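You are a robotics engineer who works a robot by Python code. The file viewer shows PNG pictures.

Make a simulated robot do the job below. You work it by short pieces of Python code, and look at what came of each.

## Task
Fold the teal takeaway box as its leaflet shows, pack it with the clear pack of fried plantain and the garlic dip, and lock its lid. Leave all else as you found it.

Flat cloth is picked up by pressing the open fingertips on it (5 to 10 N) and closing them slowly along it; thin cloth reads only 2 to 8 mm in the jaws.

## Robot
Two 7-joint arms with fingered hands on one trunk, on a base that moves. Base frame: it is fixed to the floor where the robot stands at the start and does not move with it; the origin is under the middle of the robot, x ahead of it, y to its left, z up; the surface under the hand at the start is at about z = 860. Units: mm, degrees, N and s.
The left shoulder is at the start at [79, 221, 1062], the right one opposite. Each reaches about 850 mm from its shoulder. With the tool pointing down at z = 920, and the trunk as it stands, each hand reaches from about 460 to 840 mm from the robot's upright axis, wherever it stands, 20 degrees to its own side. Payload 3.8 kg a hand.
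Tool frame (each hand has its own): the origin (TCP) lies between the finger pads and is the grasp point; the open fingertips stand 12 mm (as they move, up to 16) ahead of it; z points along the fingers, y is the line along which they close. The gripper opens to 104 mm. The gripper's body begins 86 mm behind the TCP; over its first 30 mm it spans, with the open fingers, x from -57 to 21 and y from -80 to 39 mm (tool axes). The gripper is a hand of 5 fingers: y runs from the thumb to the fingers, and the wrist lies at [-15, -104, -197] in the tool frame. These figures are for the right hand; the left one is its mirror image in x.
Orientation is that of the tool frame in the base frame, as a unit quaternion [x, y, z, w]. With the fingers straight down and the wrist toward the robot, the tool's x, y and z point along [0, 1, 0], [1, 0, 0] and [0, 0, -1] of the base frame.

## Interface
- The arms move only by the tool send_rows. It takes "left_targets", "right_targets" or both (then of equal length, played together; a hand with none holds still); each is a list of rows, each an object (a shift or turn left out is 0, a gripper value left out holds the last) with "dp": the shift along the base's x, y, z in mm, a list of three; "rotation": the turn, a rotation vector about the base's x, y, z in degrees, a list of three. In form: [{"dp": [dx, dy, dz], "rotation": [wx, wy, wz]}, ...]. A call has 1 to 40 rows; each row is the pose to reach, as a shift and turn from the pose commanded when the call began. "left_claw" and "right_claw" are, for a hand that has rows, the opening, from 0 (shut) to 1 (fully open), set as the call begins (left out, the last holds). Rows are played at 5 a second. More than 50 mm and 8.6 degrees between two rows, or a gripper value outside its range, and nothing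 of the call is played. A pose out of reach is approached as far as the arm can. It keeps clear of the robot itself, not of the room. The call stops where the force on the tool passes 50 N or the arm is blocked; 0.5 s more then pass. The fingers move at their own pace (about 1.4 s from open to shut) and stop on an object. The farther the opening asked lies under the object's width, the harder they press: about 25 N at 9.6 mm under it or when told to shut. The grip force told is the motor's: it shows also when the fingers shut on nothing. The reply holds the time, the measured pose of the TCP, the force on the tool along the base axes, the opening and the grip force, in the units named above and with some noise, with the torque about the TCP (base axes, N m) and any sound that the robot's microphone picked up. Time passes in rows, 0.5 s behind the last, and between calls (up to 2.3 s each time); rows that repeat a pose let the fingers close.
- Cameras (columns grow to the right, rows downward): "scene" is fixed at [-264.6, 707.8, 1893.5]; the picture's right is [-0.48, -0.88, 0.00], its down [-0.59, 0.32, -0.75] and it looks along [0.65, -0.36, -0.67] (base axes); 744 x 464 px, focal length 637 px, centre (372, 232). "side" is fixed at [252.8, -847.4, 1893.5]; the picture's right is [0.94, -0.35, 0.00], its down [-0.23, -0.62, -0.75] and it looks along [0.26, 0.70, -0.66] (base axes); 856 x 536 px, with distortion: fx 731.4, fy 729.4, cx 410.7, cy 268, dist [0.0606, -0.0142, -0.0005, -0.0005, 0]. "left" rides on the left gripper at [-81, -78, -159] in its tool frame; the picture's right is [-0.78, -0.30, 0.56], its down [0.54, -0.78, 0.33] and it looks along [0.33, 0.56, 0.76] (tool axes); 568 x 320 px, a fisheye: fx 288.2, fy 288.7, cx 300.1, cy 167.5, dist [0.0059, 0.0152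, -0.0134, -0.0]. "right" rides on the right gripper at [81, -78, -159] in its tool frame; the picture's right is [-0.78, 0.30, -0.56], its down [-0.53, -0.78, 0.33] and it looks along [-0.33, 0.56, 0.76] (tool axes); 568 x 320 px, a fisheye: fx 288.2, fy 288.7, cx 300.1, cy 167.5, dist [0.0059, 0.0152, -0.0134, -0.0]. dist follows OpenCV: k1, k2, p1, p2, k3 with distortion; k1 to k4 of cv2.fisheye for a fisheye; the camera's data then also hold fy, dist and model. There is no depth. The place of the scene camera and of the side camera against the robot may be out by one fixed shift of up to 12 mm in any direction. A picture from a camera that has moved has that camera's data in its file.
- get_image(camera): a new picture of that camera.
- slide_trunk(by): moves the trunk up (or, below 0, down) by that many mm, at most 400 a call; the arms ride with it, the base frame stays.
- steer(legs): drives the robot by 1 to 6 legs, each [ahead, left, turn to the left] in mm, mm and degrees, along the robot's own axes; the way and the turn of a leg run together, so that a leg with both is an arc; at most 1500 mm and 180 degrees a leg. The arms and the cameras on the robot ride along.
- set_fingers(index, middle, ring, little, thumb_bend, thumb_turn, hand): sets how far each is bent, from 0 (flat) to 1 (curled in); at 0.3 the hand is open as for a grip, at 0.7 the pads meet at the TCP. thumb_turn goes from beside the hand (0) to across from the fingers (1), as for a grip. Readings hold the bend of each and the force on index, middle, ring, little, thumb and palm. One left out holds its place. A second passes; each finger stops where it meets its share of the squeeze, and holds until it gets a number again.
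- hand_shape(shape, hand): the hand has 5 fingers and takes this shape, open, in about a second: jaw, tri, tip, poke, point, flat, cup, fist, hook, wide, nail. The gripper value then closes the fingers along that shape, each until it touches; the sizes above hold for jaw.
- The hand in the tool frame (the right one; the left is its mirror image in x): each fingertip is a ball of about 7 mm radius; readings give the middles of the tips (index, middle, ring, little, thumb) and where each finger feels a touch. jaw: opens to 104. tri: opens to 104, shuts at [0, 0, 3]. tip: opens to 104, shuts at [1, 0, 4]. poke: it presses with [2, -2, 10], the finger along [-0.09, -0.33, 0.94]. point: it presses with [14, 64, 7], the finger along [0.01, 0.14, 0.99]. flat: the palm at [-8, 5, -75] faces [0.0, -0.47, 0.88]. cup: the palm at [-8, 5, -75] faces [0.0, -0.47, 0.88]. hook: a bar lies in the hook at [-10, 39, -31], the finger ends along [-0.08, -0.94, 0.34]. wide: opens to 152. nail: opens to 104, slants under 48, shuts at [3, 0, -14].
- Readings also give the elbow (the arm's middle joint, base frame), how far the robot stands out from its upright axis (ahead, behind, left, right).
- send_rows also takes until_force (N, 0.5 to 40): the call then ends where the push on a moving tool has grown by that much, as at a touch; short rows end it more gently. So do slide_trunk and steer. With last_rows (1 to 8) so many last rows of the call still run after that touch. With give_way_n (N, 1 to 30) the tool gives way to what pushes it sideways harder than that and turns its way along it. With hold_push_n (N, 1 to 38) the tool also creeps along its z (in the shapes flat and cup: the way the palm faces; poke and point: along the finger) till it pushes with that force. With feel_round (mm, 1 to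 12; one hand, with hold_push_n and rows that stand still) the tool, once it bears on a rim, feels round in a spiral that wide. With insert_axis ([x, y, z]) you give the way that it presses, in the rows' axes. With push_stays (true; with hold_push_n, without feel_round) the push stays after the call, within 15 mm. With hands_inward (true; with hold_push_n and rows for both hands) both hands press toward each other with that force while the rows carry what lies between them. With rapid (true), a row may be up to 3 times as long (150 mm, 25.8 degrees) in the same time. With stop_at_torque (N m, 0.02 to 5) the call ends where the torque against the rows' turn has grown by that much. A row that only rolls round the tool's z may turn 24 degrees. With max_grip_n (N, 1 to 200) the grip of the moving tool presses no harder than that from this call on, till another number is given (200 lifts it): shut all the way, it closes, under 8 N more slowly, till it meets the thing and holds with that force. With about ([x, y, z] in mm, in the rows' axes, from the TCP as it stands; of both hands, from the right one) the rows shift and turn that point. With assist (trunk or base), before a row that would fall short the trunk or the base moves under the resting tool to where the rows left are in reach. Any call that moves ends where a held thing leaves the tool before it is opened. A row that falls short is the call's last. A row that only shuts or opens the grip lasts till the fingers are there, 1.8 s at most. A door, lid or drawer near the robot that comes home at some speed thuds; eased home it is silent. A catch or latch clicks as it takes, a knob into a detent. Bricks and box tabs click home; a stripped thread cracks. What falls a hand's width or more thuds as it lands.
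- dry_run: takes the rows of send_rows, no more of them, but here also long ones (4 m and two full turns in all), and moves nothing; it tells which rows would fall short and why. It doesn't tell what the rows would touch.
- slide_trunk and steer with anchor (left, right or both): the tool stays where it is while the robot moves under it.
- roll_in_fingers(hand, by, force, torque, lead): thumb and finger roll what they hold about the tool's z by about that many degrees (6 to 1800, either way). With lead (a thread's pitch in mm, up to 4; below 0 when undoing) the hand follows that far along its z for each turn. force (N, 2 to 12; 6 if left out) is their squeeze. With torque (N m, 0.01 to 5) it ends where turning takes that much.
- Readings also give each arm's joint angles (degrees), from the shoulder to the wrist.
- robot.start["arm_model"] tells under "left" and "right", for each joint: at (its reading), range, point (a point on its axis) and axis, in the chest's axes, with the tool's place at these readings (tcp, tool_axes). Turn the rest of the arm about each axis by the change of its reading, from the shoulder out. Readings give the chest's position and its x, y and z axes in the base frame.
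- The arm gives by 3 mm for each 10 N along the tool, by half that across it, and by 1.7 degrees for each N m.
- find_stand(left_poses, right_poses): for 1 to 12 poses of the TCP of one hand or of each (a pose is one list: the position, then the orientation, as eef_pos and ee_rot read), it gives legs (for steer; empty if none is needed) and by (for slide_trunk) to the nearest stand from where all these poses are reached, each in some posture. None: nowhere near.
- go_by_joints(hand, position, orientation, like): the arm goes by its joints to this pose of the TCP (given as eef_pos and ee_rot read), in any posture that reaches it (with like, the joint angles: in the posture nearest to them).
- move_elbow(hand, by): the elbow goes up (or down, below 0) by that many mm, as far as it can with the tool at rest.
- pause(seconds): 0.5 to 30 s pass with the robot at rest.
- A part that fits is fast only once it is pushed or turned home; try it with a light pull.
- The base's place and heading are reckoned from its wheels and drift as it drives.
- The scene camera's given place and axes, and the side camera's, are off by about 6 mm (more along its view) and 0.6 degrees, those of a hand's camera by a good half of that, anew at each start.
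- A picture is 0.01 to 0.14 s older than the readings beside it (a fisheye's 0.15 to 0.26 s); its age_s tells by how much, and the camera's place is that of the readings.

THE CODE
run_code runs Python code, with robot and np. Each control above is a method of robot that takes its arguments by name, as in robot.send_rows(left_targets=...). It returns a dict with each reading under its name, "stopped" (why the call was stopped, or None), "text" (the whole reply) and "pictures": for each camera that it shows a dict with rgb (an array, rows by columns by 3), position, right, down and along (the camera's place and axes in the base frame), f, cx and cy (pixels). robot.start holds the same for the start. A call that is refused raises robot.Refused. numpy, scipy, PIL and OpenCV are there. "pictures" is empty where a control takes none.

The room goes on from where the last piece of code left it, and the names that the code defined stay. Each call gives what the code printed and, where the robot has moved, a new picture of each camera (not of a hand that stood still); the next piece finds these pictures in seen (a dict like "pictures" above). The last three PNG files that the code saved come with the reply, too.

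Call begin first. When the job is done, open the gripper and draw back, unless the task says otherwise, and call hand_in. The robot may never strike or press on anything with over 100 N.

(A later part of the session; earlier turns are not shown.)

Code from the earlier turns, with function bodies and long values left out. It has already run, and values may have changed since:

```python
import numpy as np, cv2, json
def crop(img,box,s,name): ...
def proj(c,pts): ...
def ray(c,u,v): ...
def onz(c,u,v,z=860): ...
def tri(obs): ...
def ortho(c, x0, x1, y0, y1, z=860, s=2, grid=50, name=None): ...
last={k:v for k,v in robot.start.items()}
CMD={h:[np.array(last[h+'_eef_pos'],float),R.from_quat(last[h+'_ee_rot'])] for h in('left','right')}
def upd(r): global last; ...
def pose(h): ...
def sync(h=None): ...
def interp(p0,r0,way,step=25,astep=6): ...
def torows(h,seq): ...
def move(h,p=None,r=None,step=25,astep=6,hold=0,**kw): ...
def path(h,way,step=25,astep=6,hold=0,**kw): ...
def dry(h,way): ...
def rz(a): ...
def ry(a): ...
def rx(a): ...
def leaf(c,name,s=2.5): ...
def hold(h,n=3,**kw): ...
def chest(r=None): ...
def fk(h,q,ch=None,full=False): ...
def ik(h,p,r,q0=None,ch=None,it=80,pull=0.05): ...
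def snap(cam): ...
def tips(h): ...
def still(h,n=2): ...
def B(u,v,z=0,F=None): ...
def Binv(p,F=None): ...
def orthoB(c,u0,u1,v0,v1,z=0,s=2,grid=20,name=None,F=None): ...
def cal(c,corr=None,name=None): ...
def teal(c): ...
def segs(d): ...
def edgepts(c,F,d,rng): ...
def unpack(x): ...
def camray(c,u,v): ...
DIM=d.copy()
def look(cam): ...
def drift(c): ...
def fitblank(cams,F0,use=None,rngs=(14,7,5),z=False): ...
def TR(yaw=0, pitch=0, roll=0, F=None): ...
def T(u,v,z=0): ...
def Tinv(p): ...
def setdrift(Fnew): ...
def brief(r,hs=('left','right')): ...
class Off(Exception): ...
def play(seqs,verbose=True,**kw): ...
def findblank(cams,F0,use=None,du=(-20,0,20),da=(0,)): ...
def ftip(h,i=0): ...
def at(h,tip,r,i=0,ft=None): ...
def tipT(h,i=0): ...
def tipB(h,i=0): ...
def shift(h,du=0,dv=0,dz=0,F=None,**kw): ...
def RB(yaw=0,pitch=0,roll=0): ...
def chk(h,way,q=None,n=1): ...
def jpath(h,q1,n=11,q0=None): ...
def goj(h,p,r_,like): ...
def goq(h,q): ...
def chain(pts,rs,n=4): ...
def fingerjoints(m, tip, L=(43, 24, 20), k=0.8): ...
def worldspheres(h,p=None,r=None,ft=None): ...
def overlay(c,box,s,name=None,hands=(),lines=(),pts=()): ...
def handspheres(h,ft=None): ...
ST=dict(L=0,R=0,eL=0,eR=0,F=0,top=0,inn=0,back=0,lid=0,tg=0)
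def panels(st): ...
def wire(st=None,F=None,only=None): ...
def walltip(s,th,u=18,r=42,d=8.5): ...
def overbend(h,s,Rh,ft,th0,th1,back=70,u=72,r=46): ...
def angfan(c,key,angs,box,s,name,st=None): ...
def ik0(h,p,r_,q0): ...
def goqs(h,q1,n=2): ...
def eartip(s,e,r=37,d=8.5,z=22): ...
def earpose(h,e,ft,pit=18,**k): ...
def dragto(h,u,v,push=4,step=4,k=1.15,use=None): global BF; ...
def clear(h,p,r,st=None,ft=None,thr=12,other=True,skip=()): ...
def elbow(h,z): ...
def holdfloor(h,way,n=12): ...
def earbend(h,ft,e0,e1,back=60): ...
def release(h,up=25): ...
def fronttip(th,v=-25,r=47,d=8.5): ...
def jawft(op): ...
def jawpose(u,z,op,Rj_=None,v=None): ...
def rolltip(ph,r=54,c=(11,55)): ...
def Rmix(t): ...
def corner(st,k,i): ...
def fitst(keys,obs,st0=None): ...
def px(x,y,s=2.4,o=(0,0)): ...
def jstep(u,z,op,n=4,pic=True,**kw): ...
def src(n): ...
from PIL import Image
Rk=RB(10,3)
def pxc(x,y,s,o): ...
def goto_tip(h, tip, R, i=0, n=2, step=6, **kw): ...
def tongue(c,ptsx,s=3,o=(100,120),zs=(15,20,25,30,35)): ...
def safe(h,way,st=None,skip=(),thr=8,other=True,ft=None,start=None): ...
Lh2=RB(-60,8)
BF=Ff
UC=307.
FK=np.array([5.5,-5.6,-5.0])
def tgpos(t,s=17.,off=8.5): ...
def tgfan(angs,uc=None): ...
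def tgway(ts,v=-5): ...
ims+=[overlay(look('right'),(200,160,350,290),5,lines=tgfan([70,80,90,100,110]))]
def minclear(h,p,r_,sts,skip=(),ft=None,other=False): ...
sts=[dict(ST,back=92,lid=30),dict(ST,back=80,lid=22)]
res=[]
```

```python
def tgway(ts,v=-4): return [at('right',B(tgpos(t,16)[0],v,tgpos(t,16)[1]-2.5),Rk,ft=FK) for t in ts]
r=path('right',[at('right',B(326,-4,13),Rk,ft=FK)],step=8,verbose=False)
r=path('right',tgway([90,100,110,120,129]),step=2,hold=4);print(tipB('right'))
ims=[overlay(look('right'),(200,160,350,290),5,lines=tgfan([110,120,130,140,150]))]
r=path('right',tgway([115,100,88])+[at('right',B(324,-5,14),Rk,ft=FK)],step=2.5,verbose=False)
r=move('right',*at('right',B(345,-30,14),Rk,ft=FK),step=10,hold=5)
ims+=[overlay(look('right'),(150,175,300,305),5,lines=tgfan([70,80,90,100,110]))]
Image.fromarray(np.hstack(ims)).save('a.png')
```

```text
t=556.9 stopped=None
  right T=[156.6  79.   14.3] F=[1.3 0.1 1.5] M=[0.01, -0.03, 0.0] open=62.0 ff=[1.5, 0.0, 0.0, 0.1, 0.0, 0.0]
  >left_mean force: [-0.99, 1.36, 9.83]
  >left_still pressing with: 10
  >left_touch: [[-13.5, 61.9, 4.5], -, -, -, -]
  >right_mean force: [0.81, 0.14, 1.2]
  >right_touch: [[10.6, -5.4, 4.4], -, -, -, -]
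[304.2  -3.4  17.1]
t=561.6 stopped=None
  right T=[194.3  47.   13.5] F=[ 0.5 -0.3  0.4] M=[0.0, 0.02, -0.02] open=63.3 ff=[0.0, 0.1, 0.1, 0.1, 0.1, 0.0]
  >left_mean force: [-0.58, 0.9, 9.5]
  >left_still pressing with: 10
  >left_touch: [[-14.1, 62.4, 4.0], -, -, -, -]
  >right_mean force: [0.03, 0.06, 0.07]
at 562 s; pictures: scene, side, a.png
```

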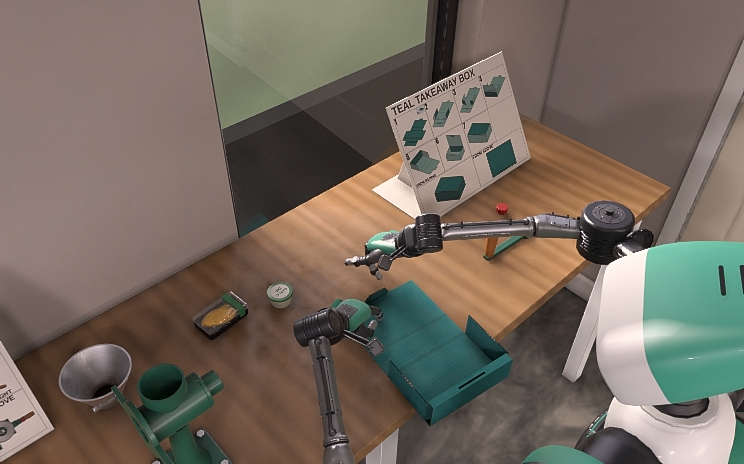

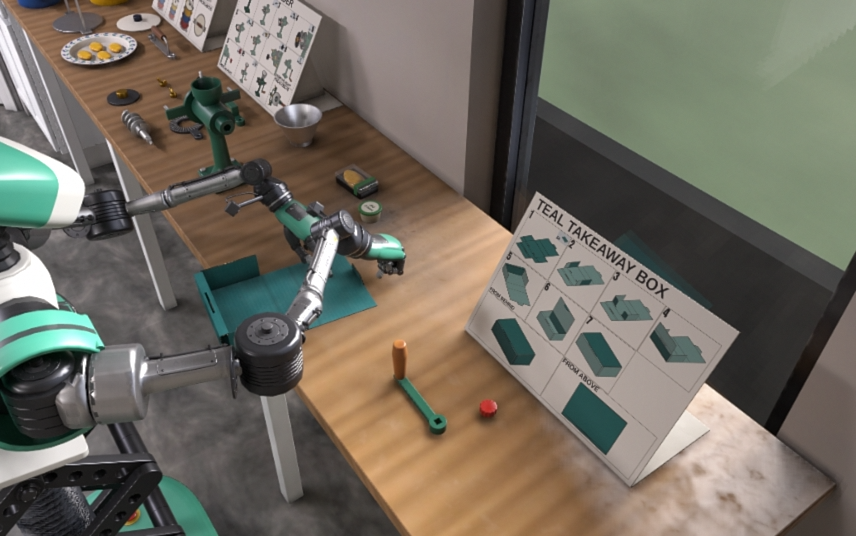

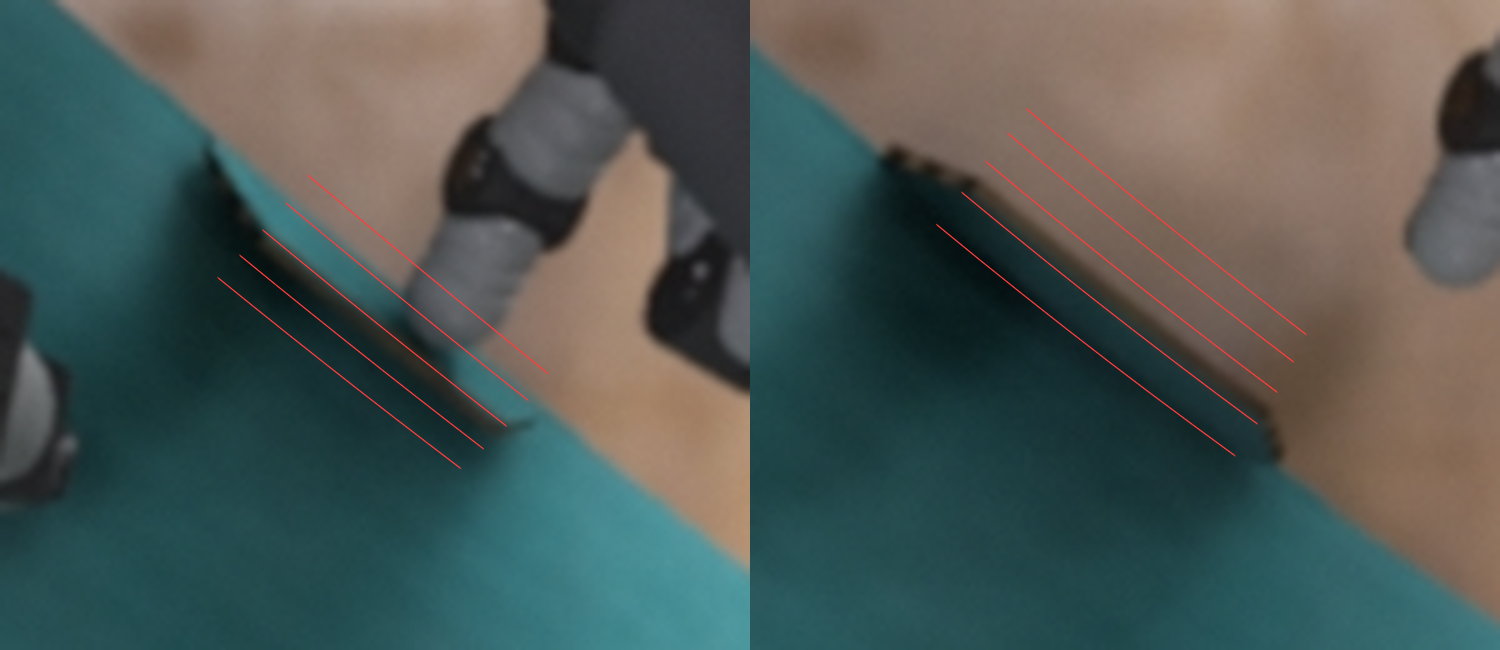

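```python
ST.update(tg=95)
release('left',25)
BF=findblank([look('scene'),look('side')],BF,use=[0,4,6,10],du=(0,))
print('edge at',[Binv(T(-81,v,0))[:2].round(1).tolist() for v in (60,110,160)])
Rk=RB(5,3)
way=[at('right',B(345,-58,8),Rk,ft=FK),at('right',B(330,-58,6),Rk,ft=FK)]
print(safe('right',way,thr=15))
r=path('right',way,step=10,hold=2,verbose=False);print(tipB('right'))
Lh=RB(-105,0)
way=[at('left',B(240,70,45),Lh2),at('left',B(205,100,80),Lh2),at('left',B(110,100,115),RB(-70,0)),at('left',B(58,-10,110),Lh),at('left',B(46,-20,40),Lh),at('left',B(46,-20,11),Lh)]
s=safe('left',way,thr=15);print(s);assert all(v[0]>3 for v in s.values())
r=path('left',way,step=20,hold=2);print(tipB('left'))
z0=tipB('left')[2]
r=shift('left',dz=5.0-z0,step=1.2,hold=3);print(tipB('left'))
fan=[[B(UC*np.cos(t)+66*(1-np.cos(t)),v,(UC-66)*np.sin(t)) for v in(-96,96)] for t in np.radians([0,4,8,12])]
overlay(look('right'),(60,80,420,320),2.8,'a.png',lines=fan);
```

```text
fit [240.  215.5 861.7] 5.94 [(46, 0.14), (40, 0.19)]
  in T: [-146.5  134.4    0. ] -8.49
edge at [[75.8, -63.9], [68.4, -14.5], [61.0, 35.0]]
{'TABLE': (0.0, 'index12', '4/5'), 'lid': (14.0, 'index12', '4/5')}
[327.7 -58.7   8.1]
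{'floor': (4.0, 'index12', '43/44')}
t=571.2 stopped=None
  left T=[-65.2 159.3   4.7] F=[-0.4 -0.1  1.2] M=[-0.04, -0.02, -0.01] open=0.2 ff=[0.5, 0.1, 0.0, 0.0, 0.0, 0.0]
  >left_mean force: [0.06, -0.11, 0.33]
  >left_touch: [[-13.3, 62.9, 6.4], -, -, -, -]
  >right_mean force: [-0.11, -0.22, 0.3]
[ 46.9 -20.    3.7]
t=572.4 stopped=None
  left T=[-66.2 160.5   5. ] F=[0.2 0.9 1.1] M=[-0.03, 0.04, -0.01] open=0.2 ff=[0.6, 0.0, 0.0, 0.0, 0.1, 0.1]
  >left_mean force: [0.22, -0.21, 0.86]
  >left_touch: [[-13.2, 62.0, 6.1], -, -, -, -]
  >right_mean force: [-0.16, 0.31, -0.11]
[ 46.9 -19.8   3.9]
at 572 s; pictures: scene, right, left, side, a.png
```

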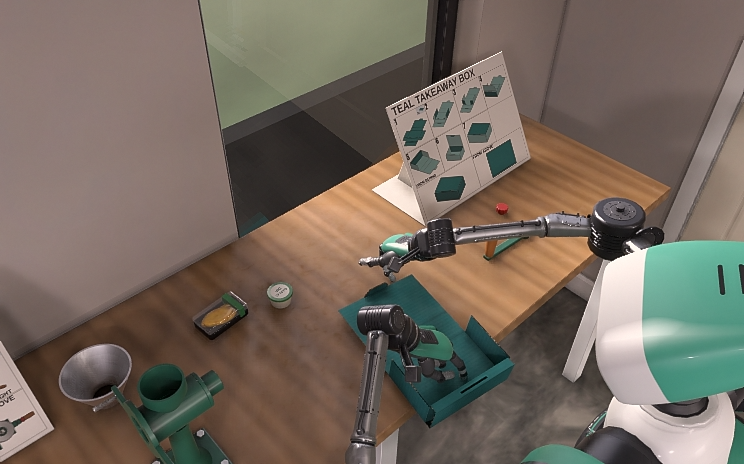

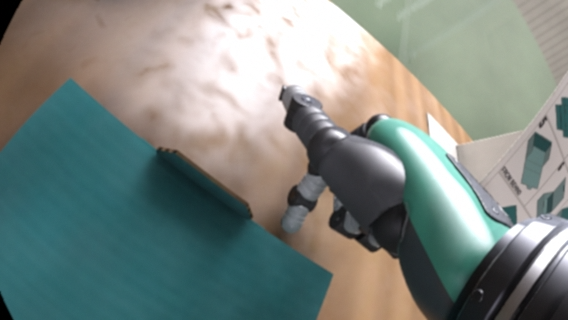

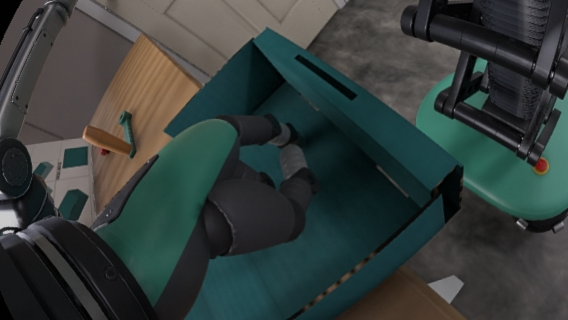

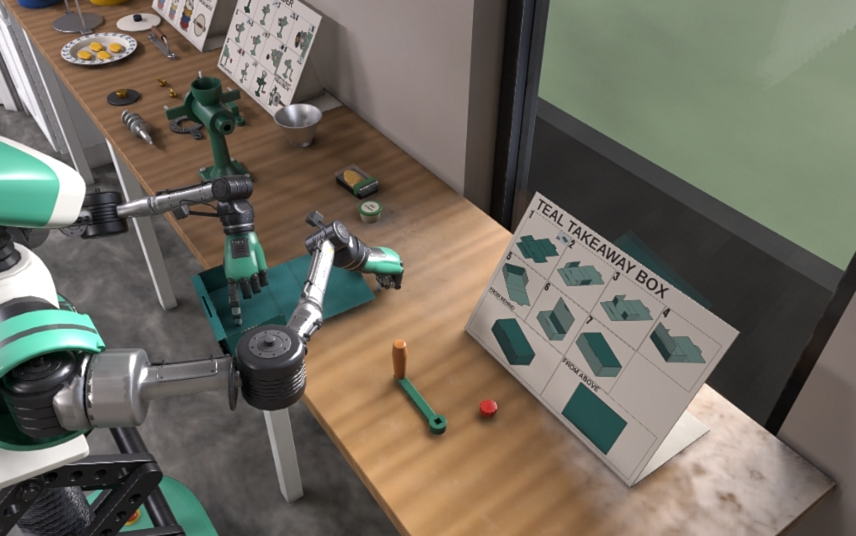

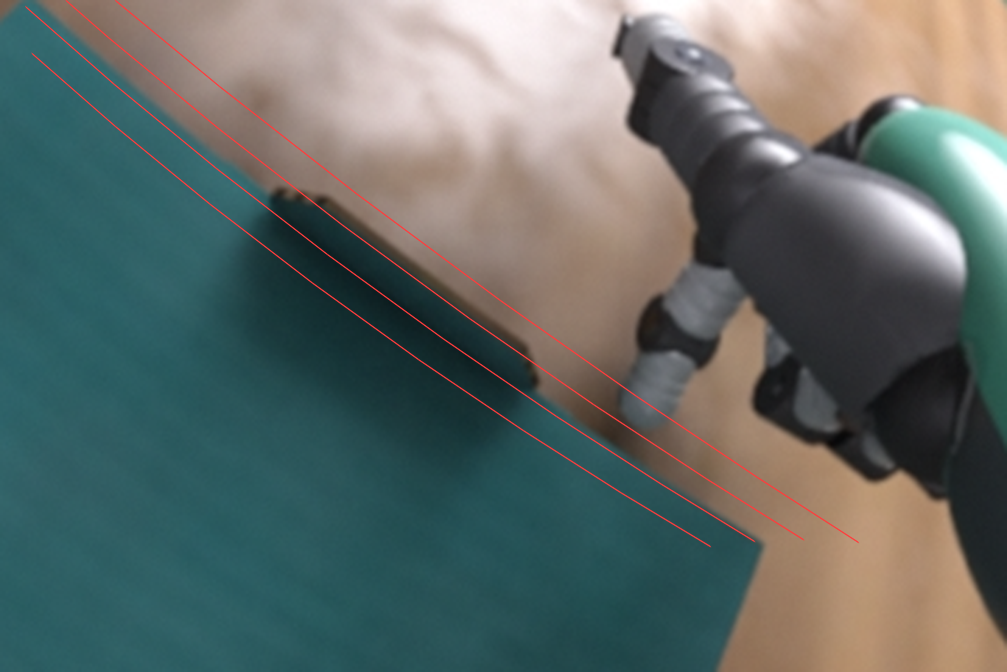

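```python
def release(h,up=25):
    sync(h);f=pose(h)[1].apply([0,1,0]);f[2]=0;f/=np.linalg.norm(f)
    move(h,CMD[h][0]+f*1+[0,0,9],step=2,verbose=False);shift(h,dz=up,step=15,hold=2,verbose=False);sync(h)
r=shift('left',dz=-0.7,step=0.5,hold=4);print(tipB('left'))
sync('right')
c=look('right');overlay(c,(40,60,420,320),2.6,'a.png',lines=fan);
def lidedge(c,zs=(15,20,25,30,35,40)):
    out=[]
    for z in zs:
        F=dict(o=BF['o']+[0,0,z],a=BF['a'])
        e=[q for q in edgepts(c,F,DIM,14) if q[0] in (0,4,6,10)]
        d={}
        for k,x,y in e: d.setdefault(k,[]).append(Binv(onz(c,x,y,z=F['o'][2])))
        print(z,{k:(np.array(v)[-2:,1].mean().round(1) if k in(0,6) else np.median(np.array(v)[:,0]).round(1)) for k,v in d.items()})
lidedge(c)
```

```text
t=573.9 stopped=None
  left T=[-66.1 160.4   5.1] F=[ 0.8 -0.5 -0.1] M=[-0.04, -0.01, -0.02] open=0.2 ff=[0.6, 0.1, 0.0, 0.1, 0.0, 0.0]
  >left_mean force: [-0.1, 0.0, 0.62]
  >left_touch: [[-13.8, 61.4, 7.1], -, -, -, -]
  >right_mean force: [0.51, -0.01, 0.32]
[ 46.8 -18.7   3.3]
15 {0: np.float64(100.1), 4: np.float64(310.7), 6: np.float64(-101.5), 10: np.float64(309.2)}
20 {0: np.float64(97.0), 4: np.float64(308.2), 6: np.float64(-97.4), 10: np.float64(306.7)}
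25 {0: np.float64(93.2), 4: np.float64(305.8), 6: np.float64(-93.8), 10: np.float64(304.4)}
30 {0: np.float64(90.0), 4: np.float64(303.3), 6: np.float64(-90.2), 10: np.float64(302.1)}
35 {0: np.float64(86.9), 4: np.float64(300.8), 6: np.float64(-86.6), 10: np.float64(299.3)}
40 {0: np.float64(83.8), 4: np.float64(298.3), 10: np.float64(297.7)}
at 574 s; pictures: scene, side, a.png
```

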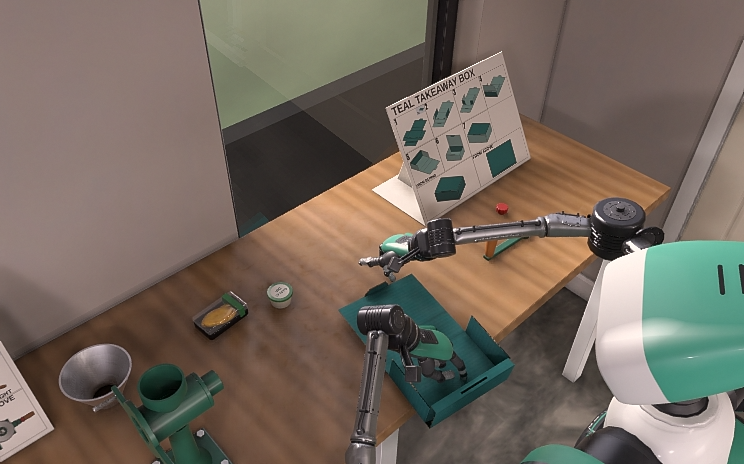

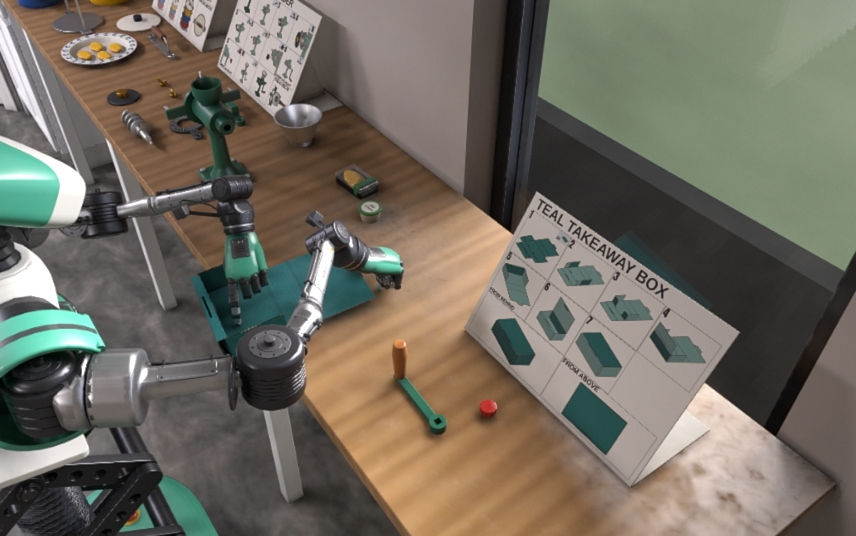

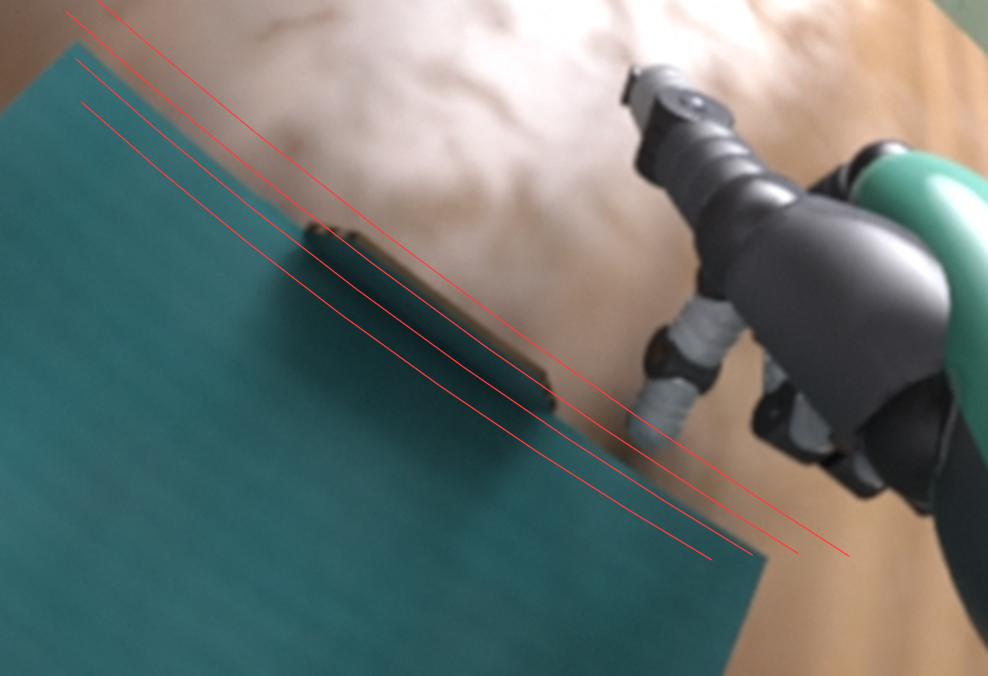

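```python
def lidh(c):
    R=[]
    for z in range(10,56,3):
        F=dict(o=BF['o']+[0,0,z],a=BF['a'])
        d={}
        for k,x,y in edgepts(c,F,DIM,14):
            if k in (0,4,6,10): d.setdefault(k,[]).append(Binv(onz(c,x,y,z=F['o'][2])))
        if 0 in d and 6 in d and 10 in d:
            R.append((z,np.array(d[0])[-2:,1].mean()-np.array(d[6])[-2:,1].mean(),np.median(np.array(d[10])[:,0])))
    R=np.array(R);z=np.interp(-192,-R[:,1],R[:,0]);return z,np.interp(z,R[:,0],R[:,2])
for it in range(6):
    h,ue=lidh(look('right'));print(h,ue)
    if 25<=h<=33:break
    shift('left',dz=-0.7 if h<25 else 0.6,step=0.5,hold=3,verbose=False)
assert 25<=h<=33
r=move('right',*at('right',B(ue-10,-58,7.5),Rk,ft=FK),step=4,hold=3);print(tipB('right'))
c=look('right');print(lidh(c));overlay(c,(40,60,420,320),2.6,'a.png',lines=fan);
```

```text
21.8160281058154 305.9677148660474
17.766813129001267 306.4681744157806
45.65881377863405 302.33202597755366
23.680135272703527 305.85593669548985
21.848169008705973 306.0680571552663
48.8244651435463 301.58999567687664
Traceback (most recent call last):
  File "code119", line 16, in <module>
    assert 25<=h<=33
           ^^^^^^^^^
AssertionError
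at 582 s; pictures: scene, left, side
```

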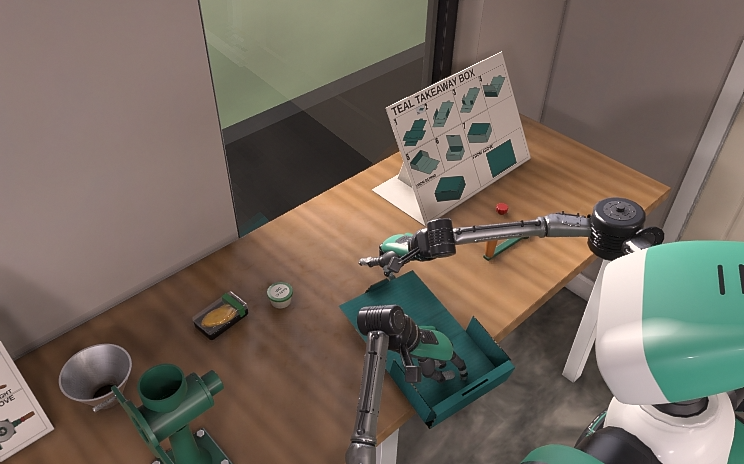

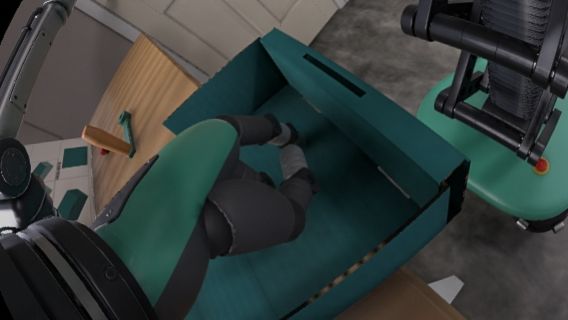

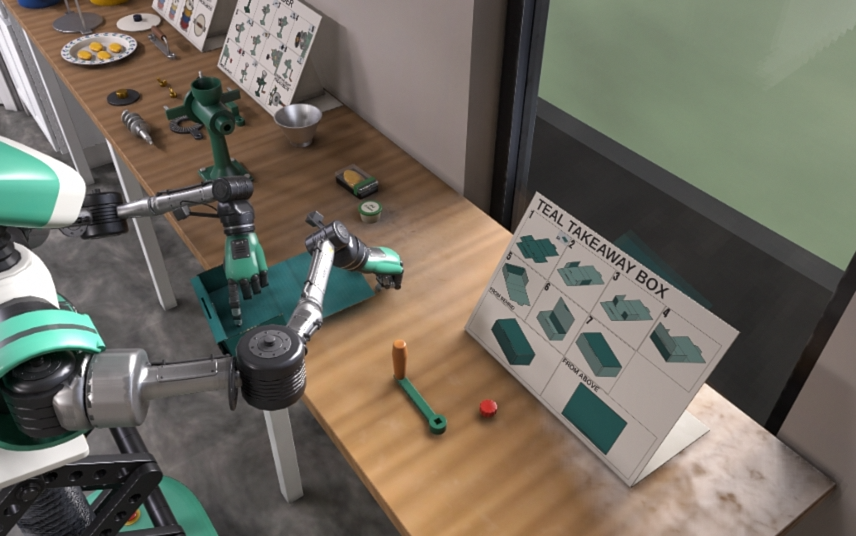

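```python
h,ue=lidh(look('right'));print(h,ue)
assert h>24
zz=max(7.5,h-22)
r=path('right',[at('right',B(ue+18,-58,zz),Rk,ft=FK),at('right',B(ue-11,-58,zz),Rk,ft=FK)],step=4,hold=3);print(tipB('right'))
c=look('right');overlay(c,(40,60,420,320),2.6,'a.png',lines=fan);print(lidh(c))
```

```text
38.89813019287864 303.3412447867035
t=584.8 stopped=None
  right T=[138.9  29.6  11.9] F=[ 0.5  0.1 -0.7] M=[0.01, -0.01, 0.0] open=63.3 ff=[0.2, 0.1, 0.2, 0.0, 0.1, 0.0]
  >left_mean force: [-0.11, 0.32, 0.31]
  >left_touch: [[-12.9, 62.0, 7.0], -, -, -, -]
  >right_mean force: [0.5, -0.19, 0.12]
[291.6 -56.3  16. ]
(np.float64(39.17518177879886), np.float64(306.2522437579368))
at 585 s; pictures: scene, right, left, side, a.png
```

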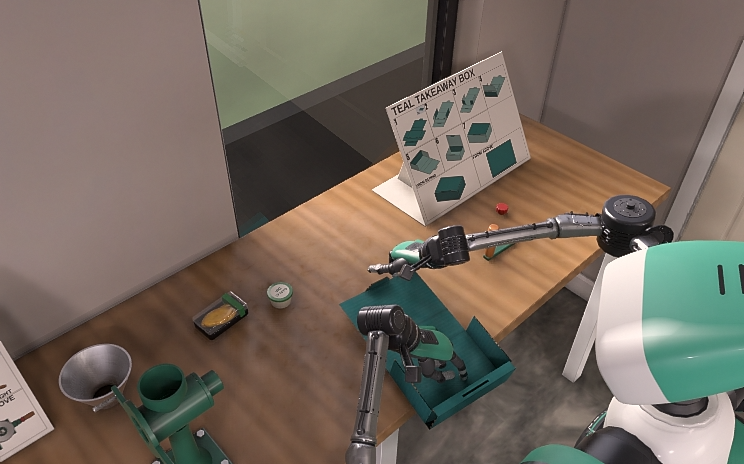

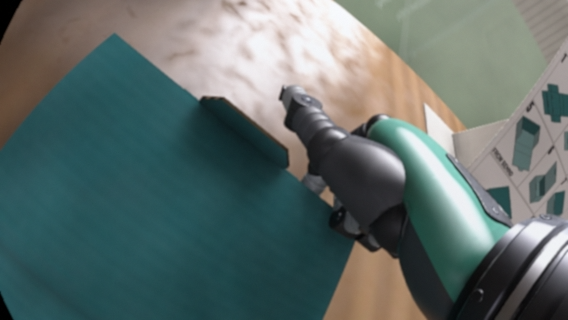

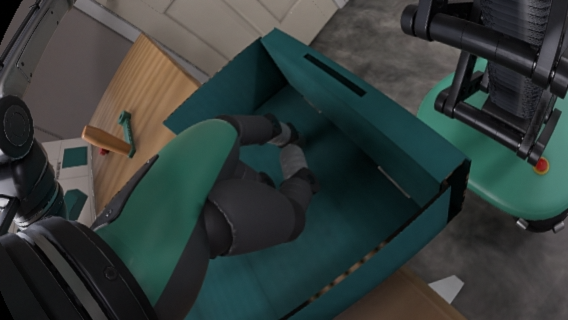

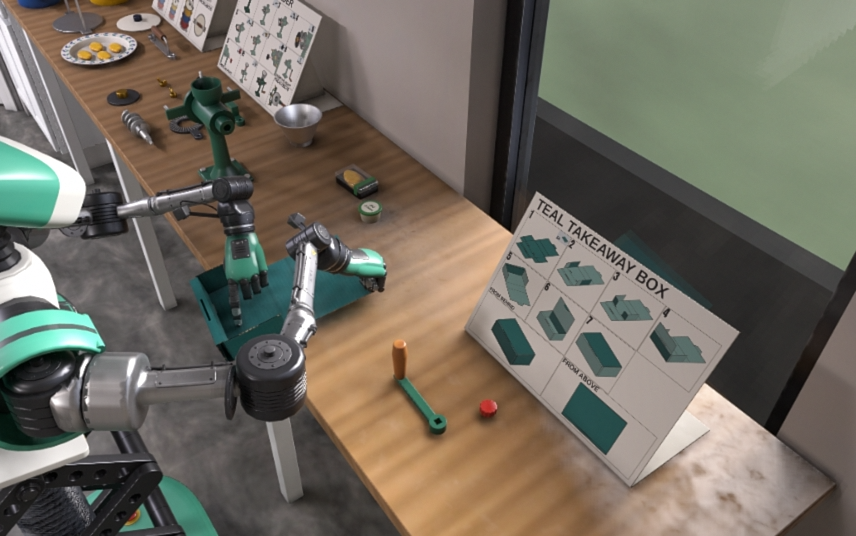

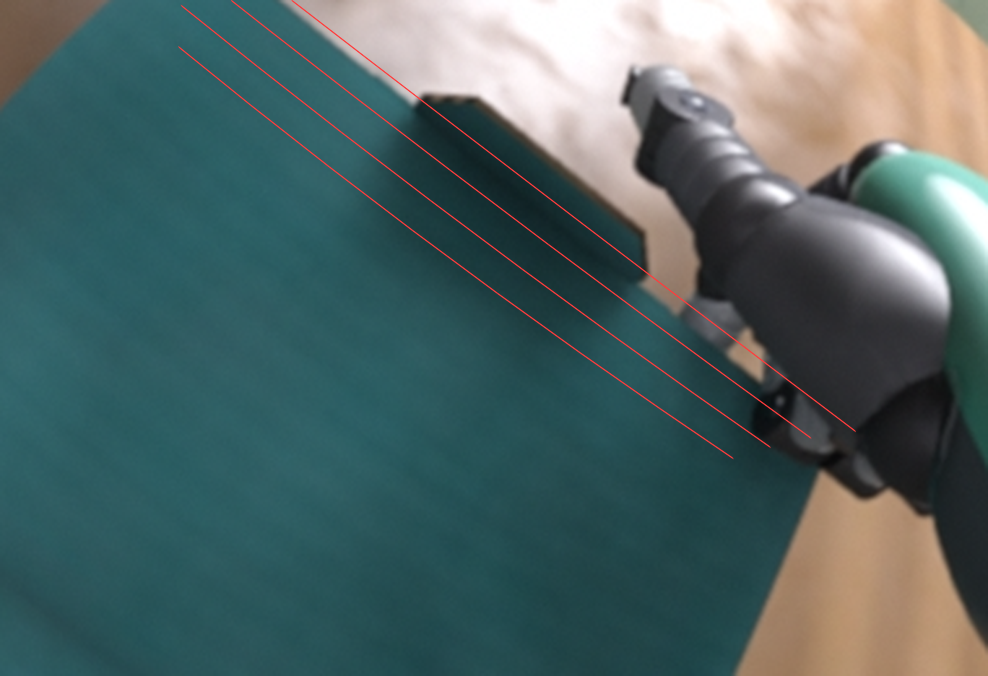

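```python
r=shift('left',dz=6,step=1,verbose=False);r=shift('left',du=8,dz=14,step=5,hold=2,verbose=False);sync('left');print(tipB('left'))
DU=-2.5
def lidpt(be,la,s=109.5,off=8.5):
    b=np.radians(be);l=np.radians(be+la)
    return 130+DU+58.5*np.cos(b)+s*np.cos(l)+off*np.sin(l), 58.5*np.sin(b)+s*np.sin(l)-off*np.cos(l)
def hookpose(be,la=None,v=-58,R=None,s=109.5):
    la=min(0.65*be,24) if la is None else la
    u,z=lidpt(be,la,s);return at('right',B(u,v,z),R or Rk,ft=FK)
for be in (5,10,20,30,40,50,60):
    la=min(0.65*be,24);print(be,np.round(lidpt(be,la),0),clear('right',*hookpose(be),st=dict(ST,back=be,lid=la),thr=6,other=False))
sts=[dict(ST,back=62,lid=24),dict(ST,back=40,lid=24)]
O=np.vstack([worldspheres('right',*hookpose(b))[0] for b in (10,30,45,62)])
res=[]
for u in (85,95,105):
  for v in (-10,10,30):
    for yaw in (0,-20,-40,-60,-80):
      for pitch in (-10,0,10):
        for roll in (-12,0,12):
            p,r_=at('left',B(u,v,6),RB(yaw,pitch,roll))
            m=minclear('left',p,r_,sts,skip=('floor','TABLE'),other=O)
            res.append((m[0],u,v,yaw,pitch,roll,m[1]))
for u in (85,95,105):
    print(sorted([x for x in res if x[1]==u],reverse=True)[:5])
```

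```text
[ 55.4 -18.   22.3]
5 [295.  12.] ['lid:index9 -5']
10 [293.  33.] ['lid:index9 -4']
20 [279.  73.] ['lid:index9 -0']
30 [256. 107.] ['lid:index12 0']
40 [228. 132.] ['lid:index12 -0']
50 [203. 148.] ['lid:index12 -1']
60 [177. 159.] ['lid:index12 -1']
[(28.0, 85, -10, -80, -10, 12, 'lid:little4 28'), (22.0, 85, -10, -60, -10, 0, 'L:little8 22'), (18.0, 85, -10, -60, -10, 12, 'top:thumb6 18'), (14.0, 85, 10, -60, -10, 12, 'L:ring8 14'), (13.0, 85, 10, -80, -10, 12, 'L:thumb4 13')]
[(27.0, 95, -10, -60, -10, 12, 'top:thumb4 27'), (20.0, 95, -10, -40, -10, 0, 'top:thumb4 20'), (18.0, 95, -10, -80, -10, 12, 'lid:little4 18'), (17.0, 95, -10, -60, 0, 12, 'top:thumb3 17'), (16.0, 95, -10, -60, -10, 0, 'lid:palm60 16')]
[(19.0, 105, -10, -20, -10, -12, 'top:thumb4 19'), (19.0, 105, -10, -40, -10, 12, 'back:index12 19'), (19.0, 105, -10, -40, -10, 0, 'back:index12 19'), (19.0, 105, -10, -60, -10, 12, 'back:index12 19'), (18.0, 105, -10, -60, 0, 12, 'L:little8 18')]
at 587 s; pictures: scene, left, side
```

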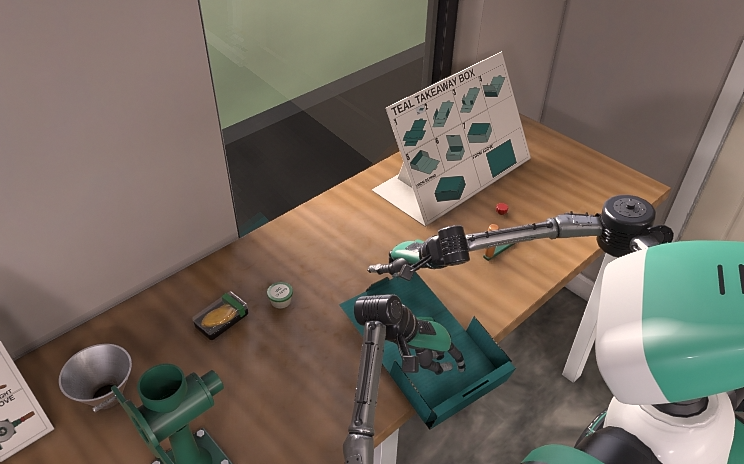

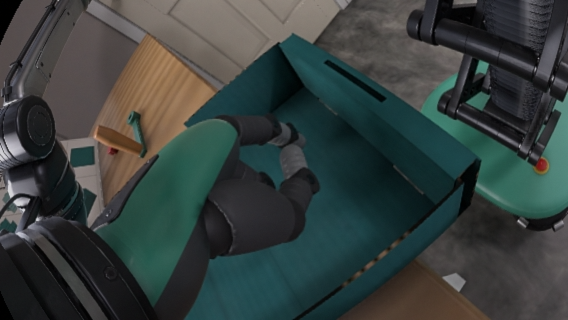

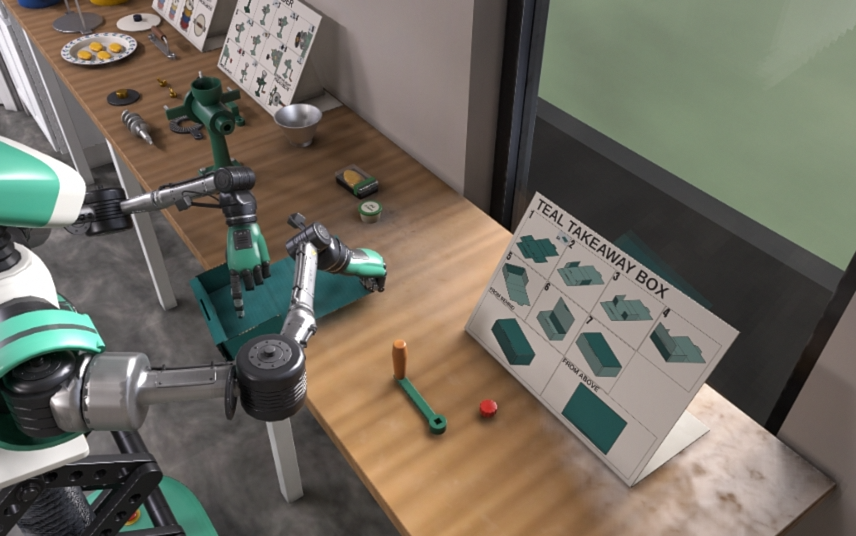

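```python
Lh=RB(-60,-10,12)
way=[at('left',B(95,-10,35),Lh),at('left',B(95,-10,14),Lh)]
s=safe('left',way,thr=15);print(s);assert all(v[0]>3 for v in s.values())
ik0('left',*way[-1],last['left_joint angles'])
holdfloor('left',way,n=8)
q=last['right_joint angles']
for be in (10,20,30,40,50,62):
    q=ik0('right',*hookpose(be),q)
print(tipB('right'))
c=look('right');overlay(c,(40,20,420,320),2.6,'a.png',lines=wire(dict(ST,back=7,lid=5),only=['lid','back']));
```

```text
{'floor': (7.0, 'index12', '14/15'), 'TABLE': (9.0, 'index12', '14/15')}
[ 61.2  37.2 -51.1 124.4  58.6 -89.   -4.2] 0.0 0.0 elbow [-234.3  501.1  104.1]
t=593.2 stopped=None
  left T=[-64.1 170.8  20.2] F=[-2.5  1.7 10.4] M=[-0.54, -0.15, -0.16] open=0.0 ff=[8.8, 0.1, 0.0, 0.0, 0.1, 0.0]
  >left_mean force: [-1.83, 0.52, 5.55]
  >left_still pressing with: 8
  >left_touch: [[-19.8, 67.1, 5.1], -, -, -, -]
  >right_mean force: [0.4, 0.09, -0.22]
  >right_touch: [[6.9, 6.0, -23.6], -, -, -, -]
hold at [ 94.7 -12.8   7.4]
[ 98.2  34.3 -91.3  91.4  51.3 -69.6  68.4] 0.0 0.0 elbow [-177.8 -239.3  235.8]
[101.6  35.7 -89.3  95.   54.4 -74.   67.9] 0.0 0.0 elbow [-181.  -245.4  252. ]
[104.7  37.3 -87.4 100.1  57.2 -78.7  68.9] 0.0 0.0 elbow [-186.  -252.7  266.3]
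[107.1  38.9 -85.7 105.6  59.5 -83.1  70.9] 0.0 0.0 elbow [-191.4 -259.5  277.1]
[108.7  40.  -84.4 110.1  61.3 -86.5  73.1] 0.0 0.0 elbow [-195.6 -264.2  284.2]
[110.3  41.2 -83.  115.9  63.3 -90.2  76.6] 0.0 0.0 elbow [-200.2 -269.1  290.8]
[289.4 -57.   17.5]
at 593 s; pictures: scene, left, side, a.png
```

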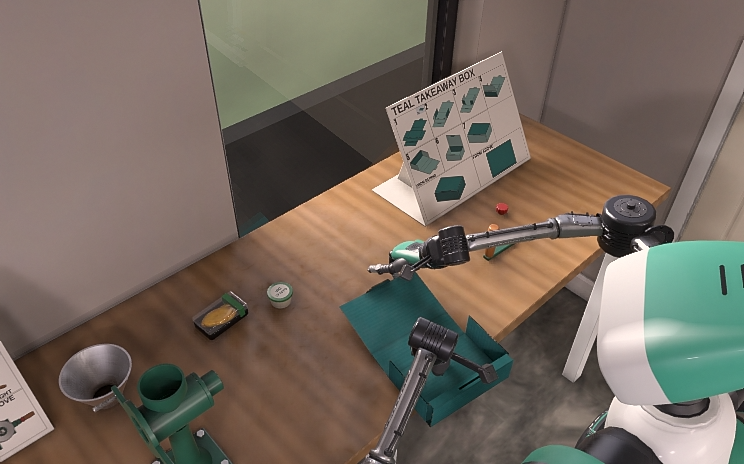

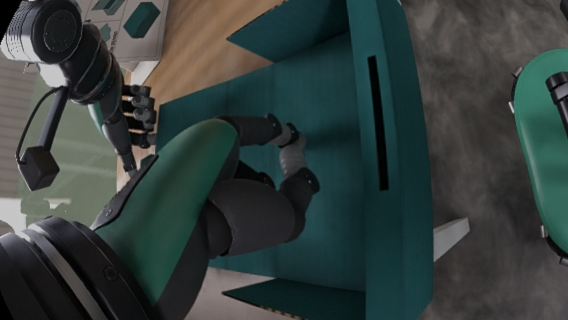

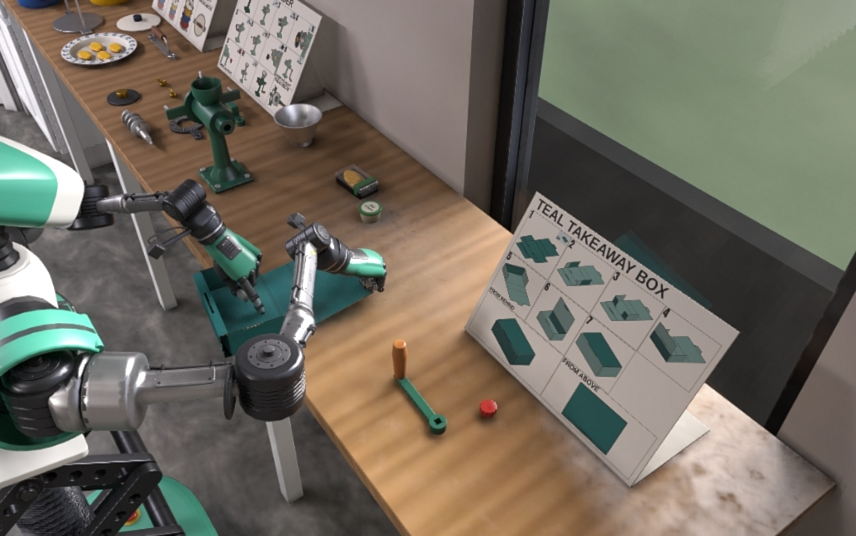

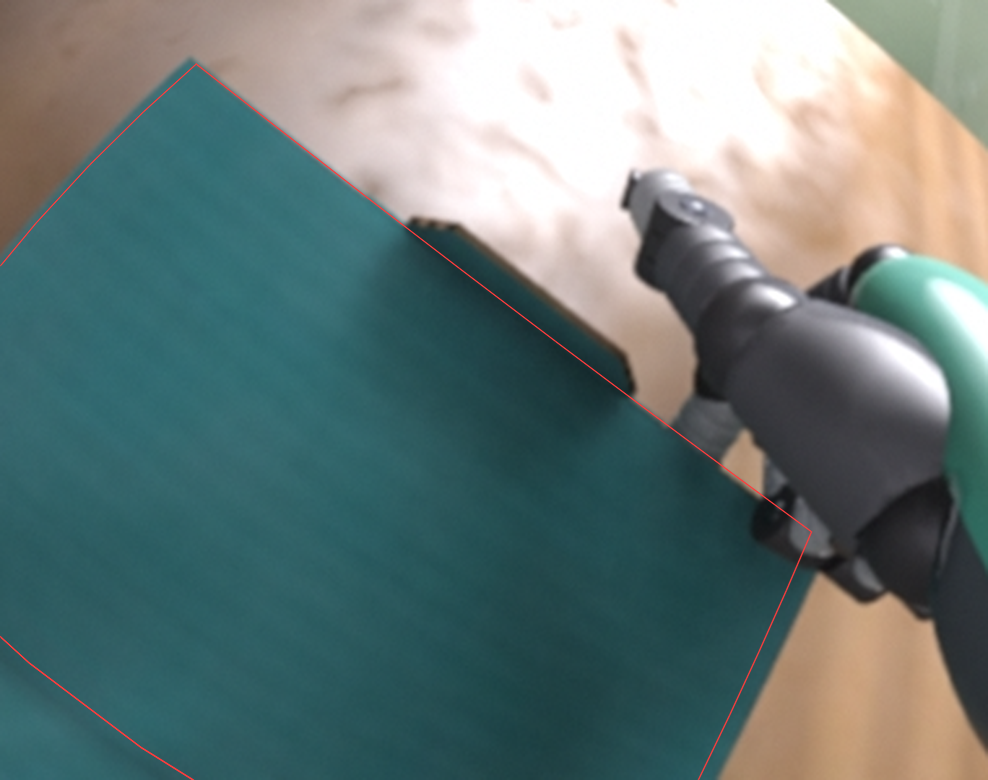

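```python
r=path('right',[hookpose(b,s=108) for b in (8,11,15,20,25,30,35)],step=7,hold=3);print(tipB('right'))
st=dict(ST,back=35,lid=23)
overlay(look('left'),(60,0,400,320),2.6,'a.png',lines=wire(st,only=['lid','back','tg']));
overlay(look('scene'),(320,230,530,440),4,'b.png',lines=wire(st,only=['lid','back','tg']));
overlay(look('right'),(40,20,420,320),2.6,'c.png',lines=wire(st,only=['lid','back','tg']));
```

```text
t=598.1 stopped=None
  right T=[ 87.8  37.8 115.7] F=[ 0.4 -0.   0.2] M=[0.01, -0.01, 0.01] open=63.6 ff=[0.6, 0.0, 0.0, 0.0, 0.0, 0.0]
  >left_mean force: [-0.29, -0.87, 7.7]
  >left_still pressing with: 8
  >left_touch: [[-20.1, 68.0, 5.1], -, -, -, -]
  >right_mean force: [0.39, -0.62, -0.26]
  >right_touch: [[6.2, -11.1, -10.2], -, -, -, -]
[237.9 -56.4 121.1]
at 598 s; pictures: scene, right, side, a.png, b.png, c.png
```

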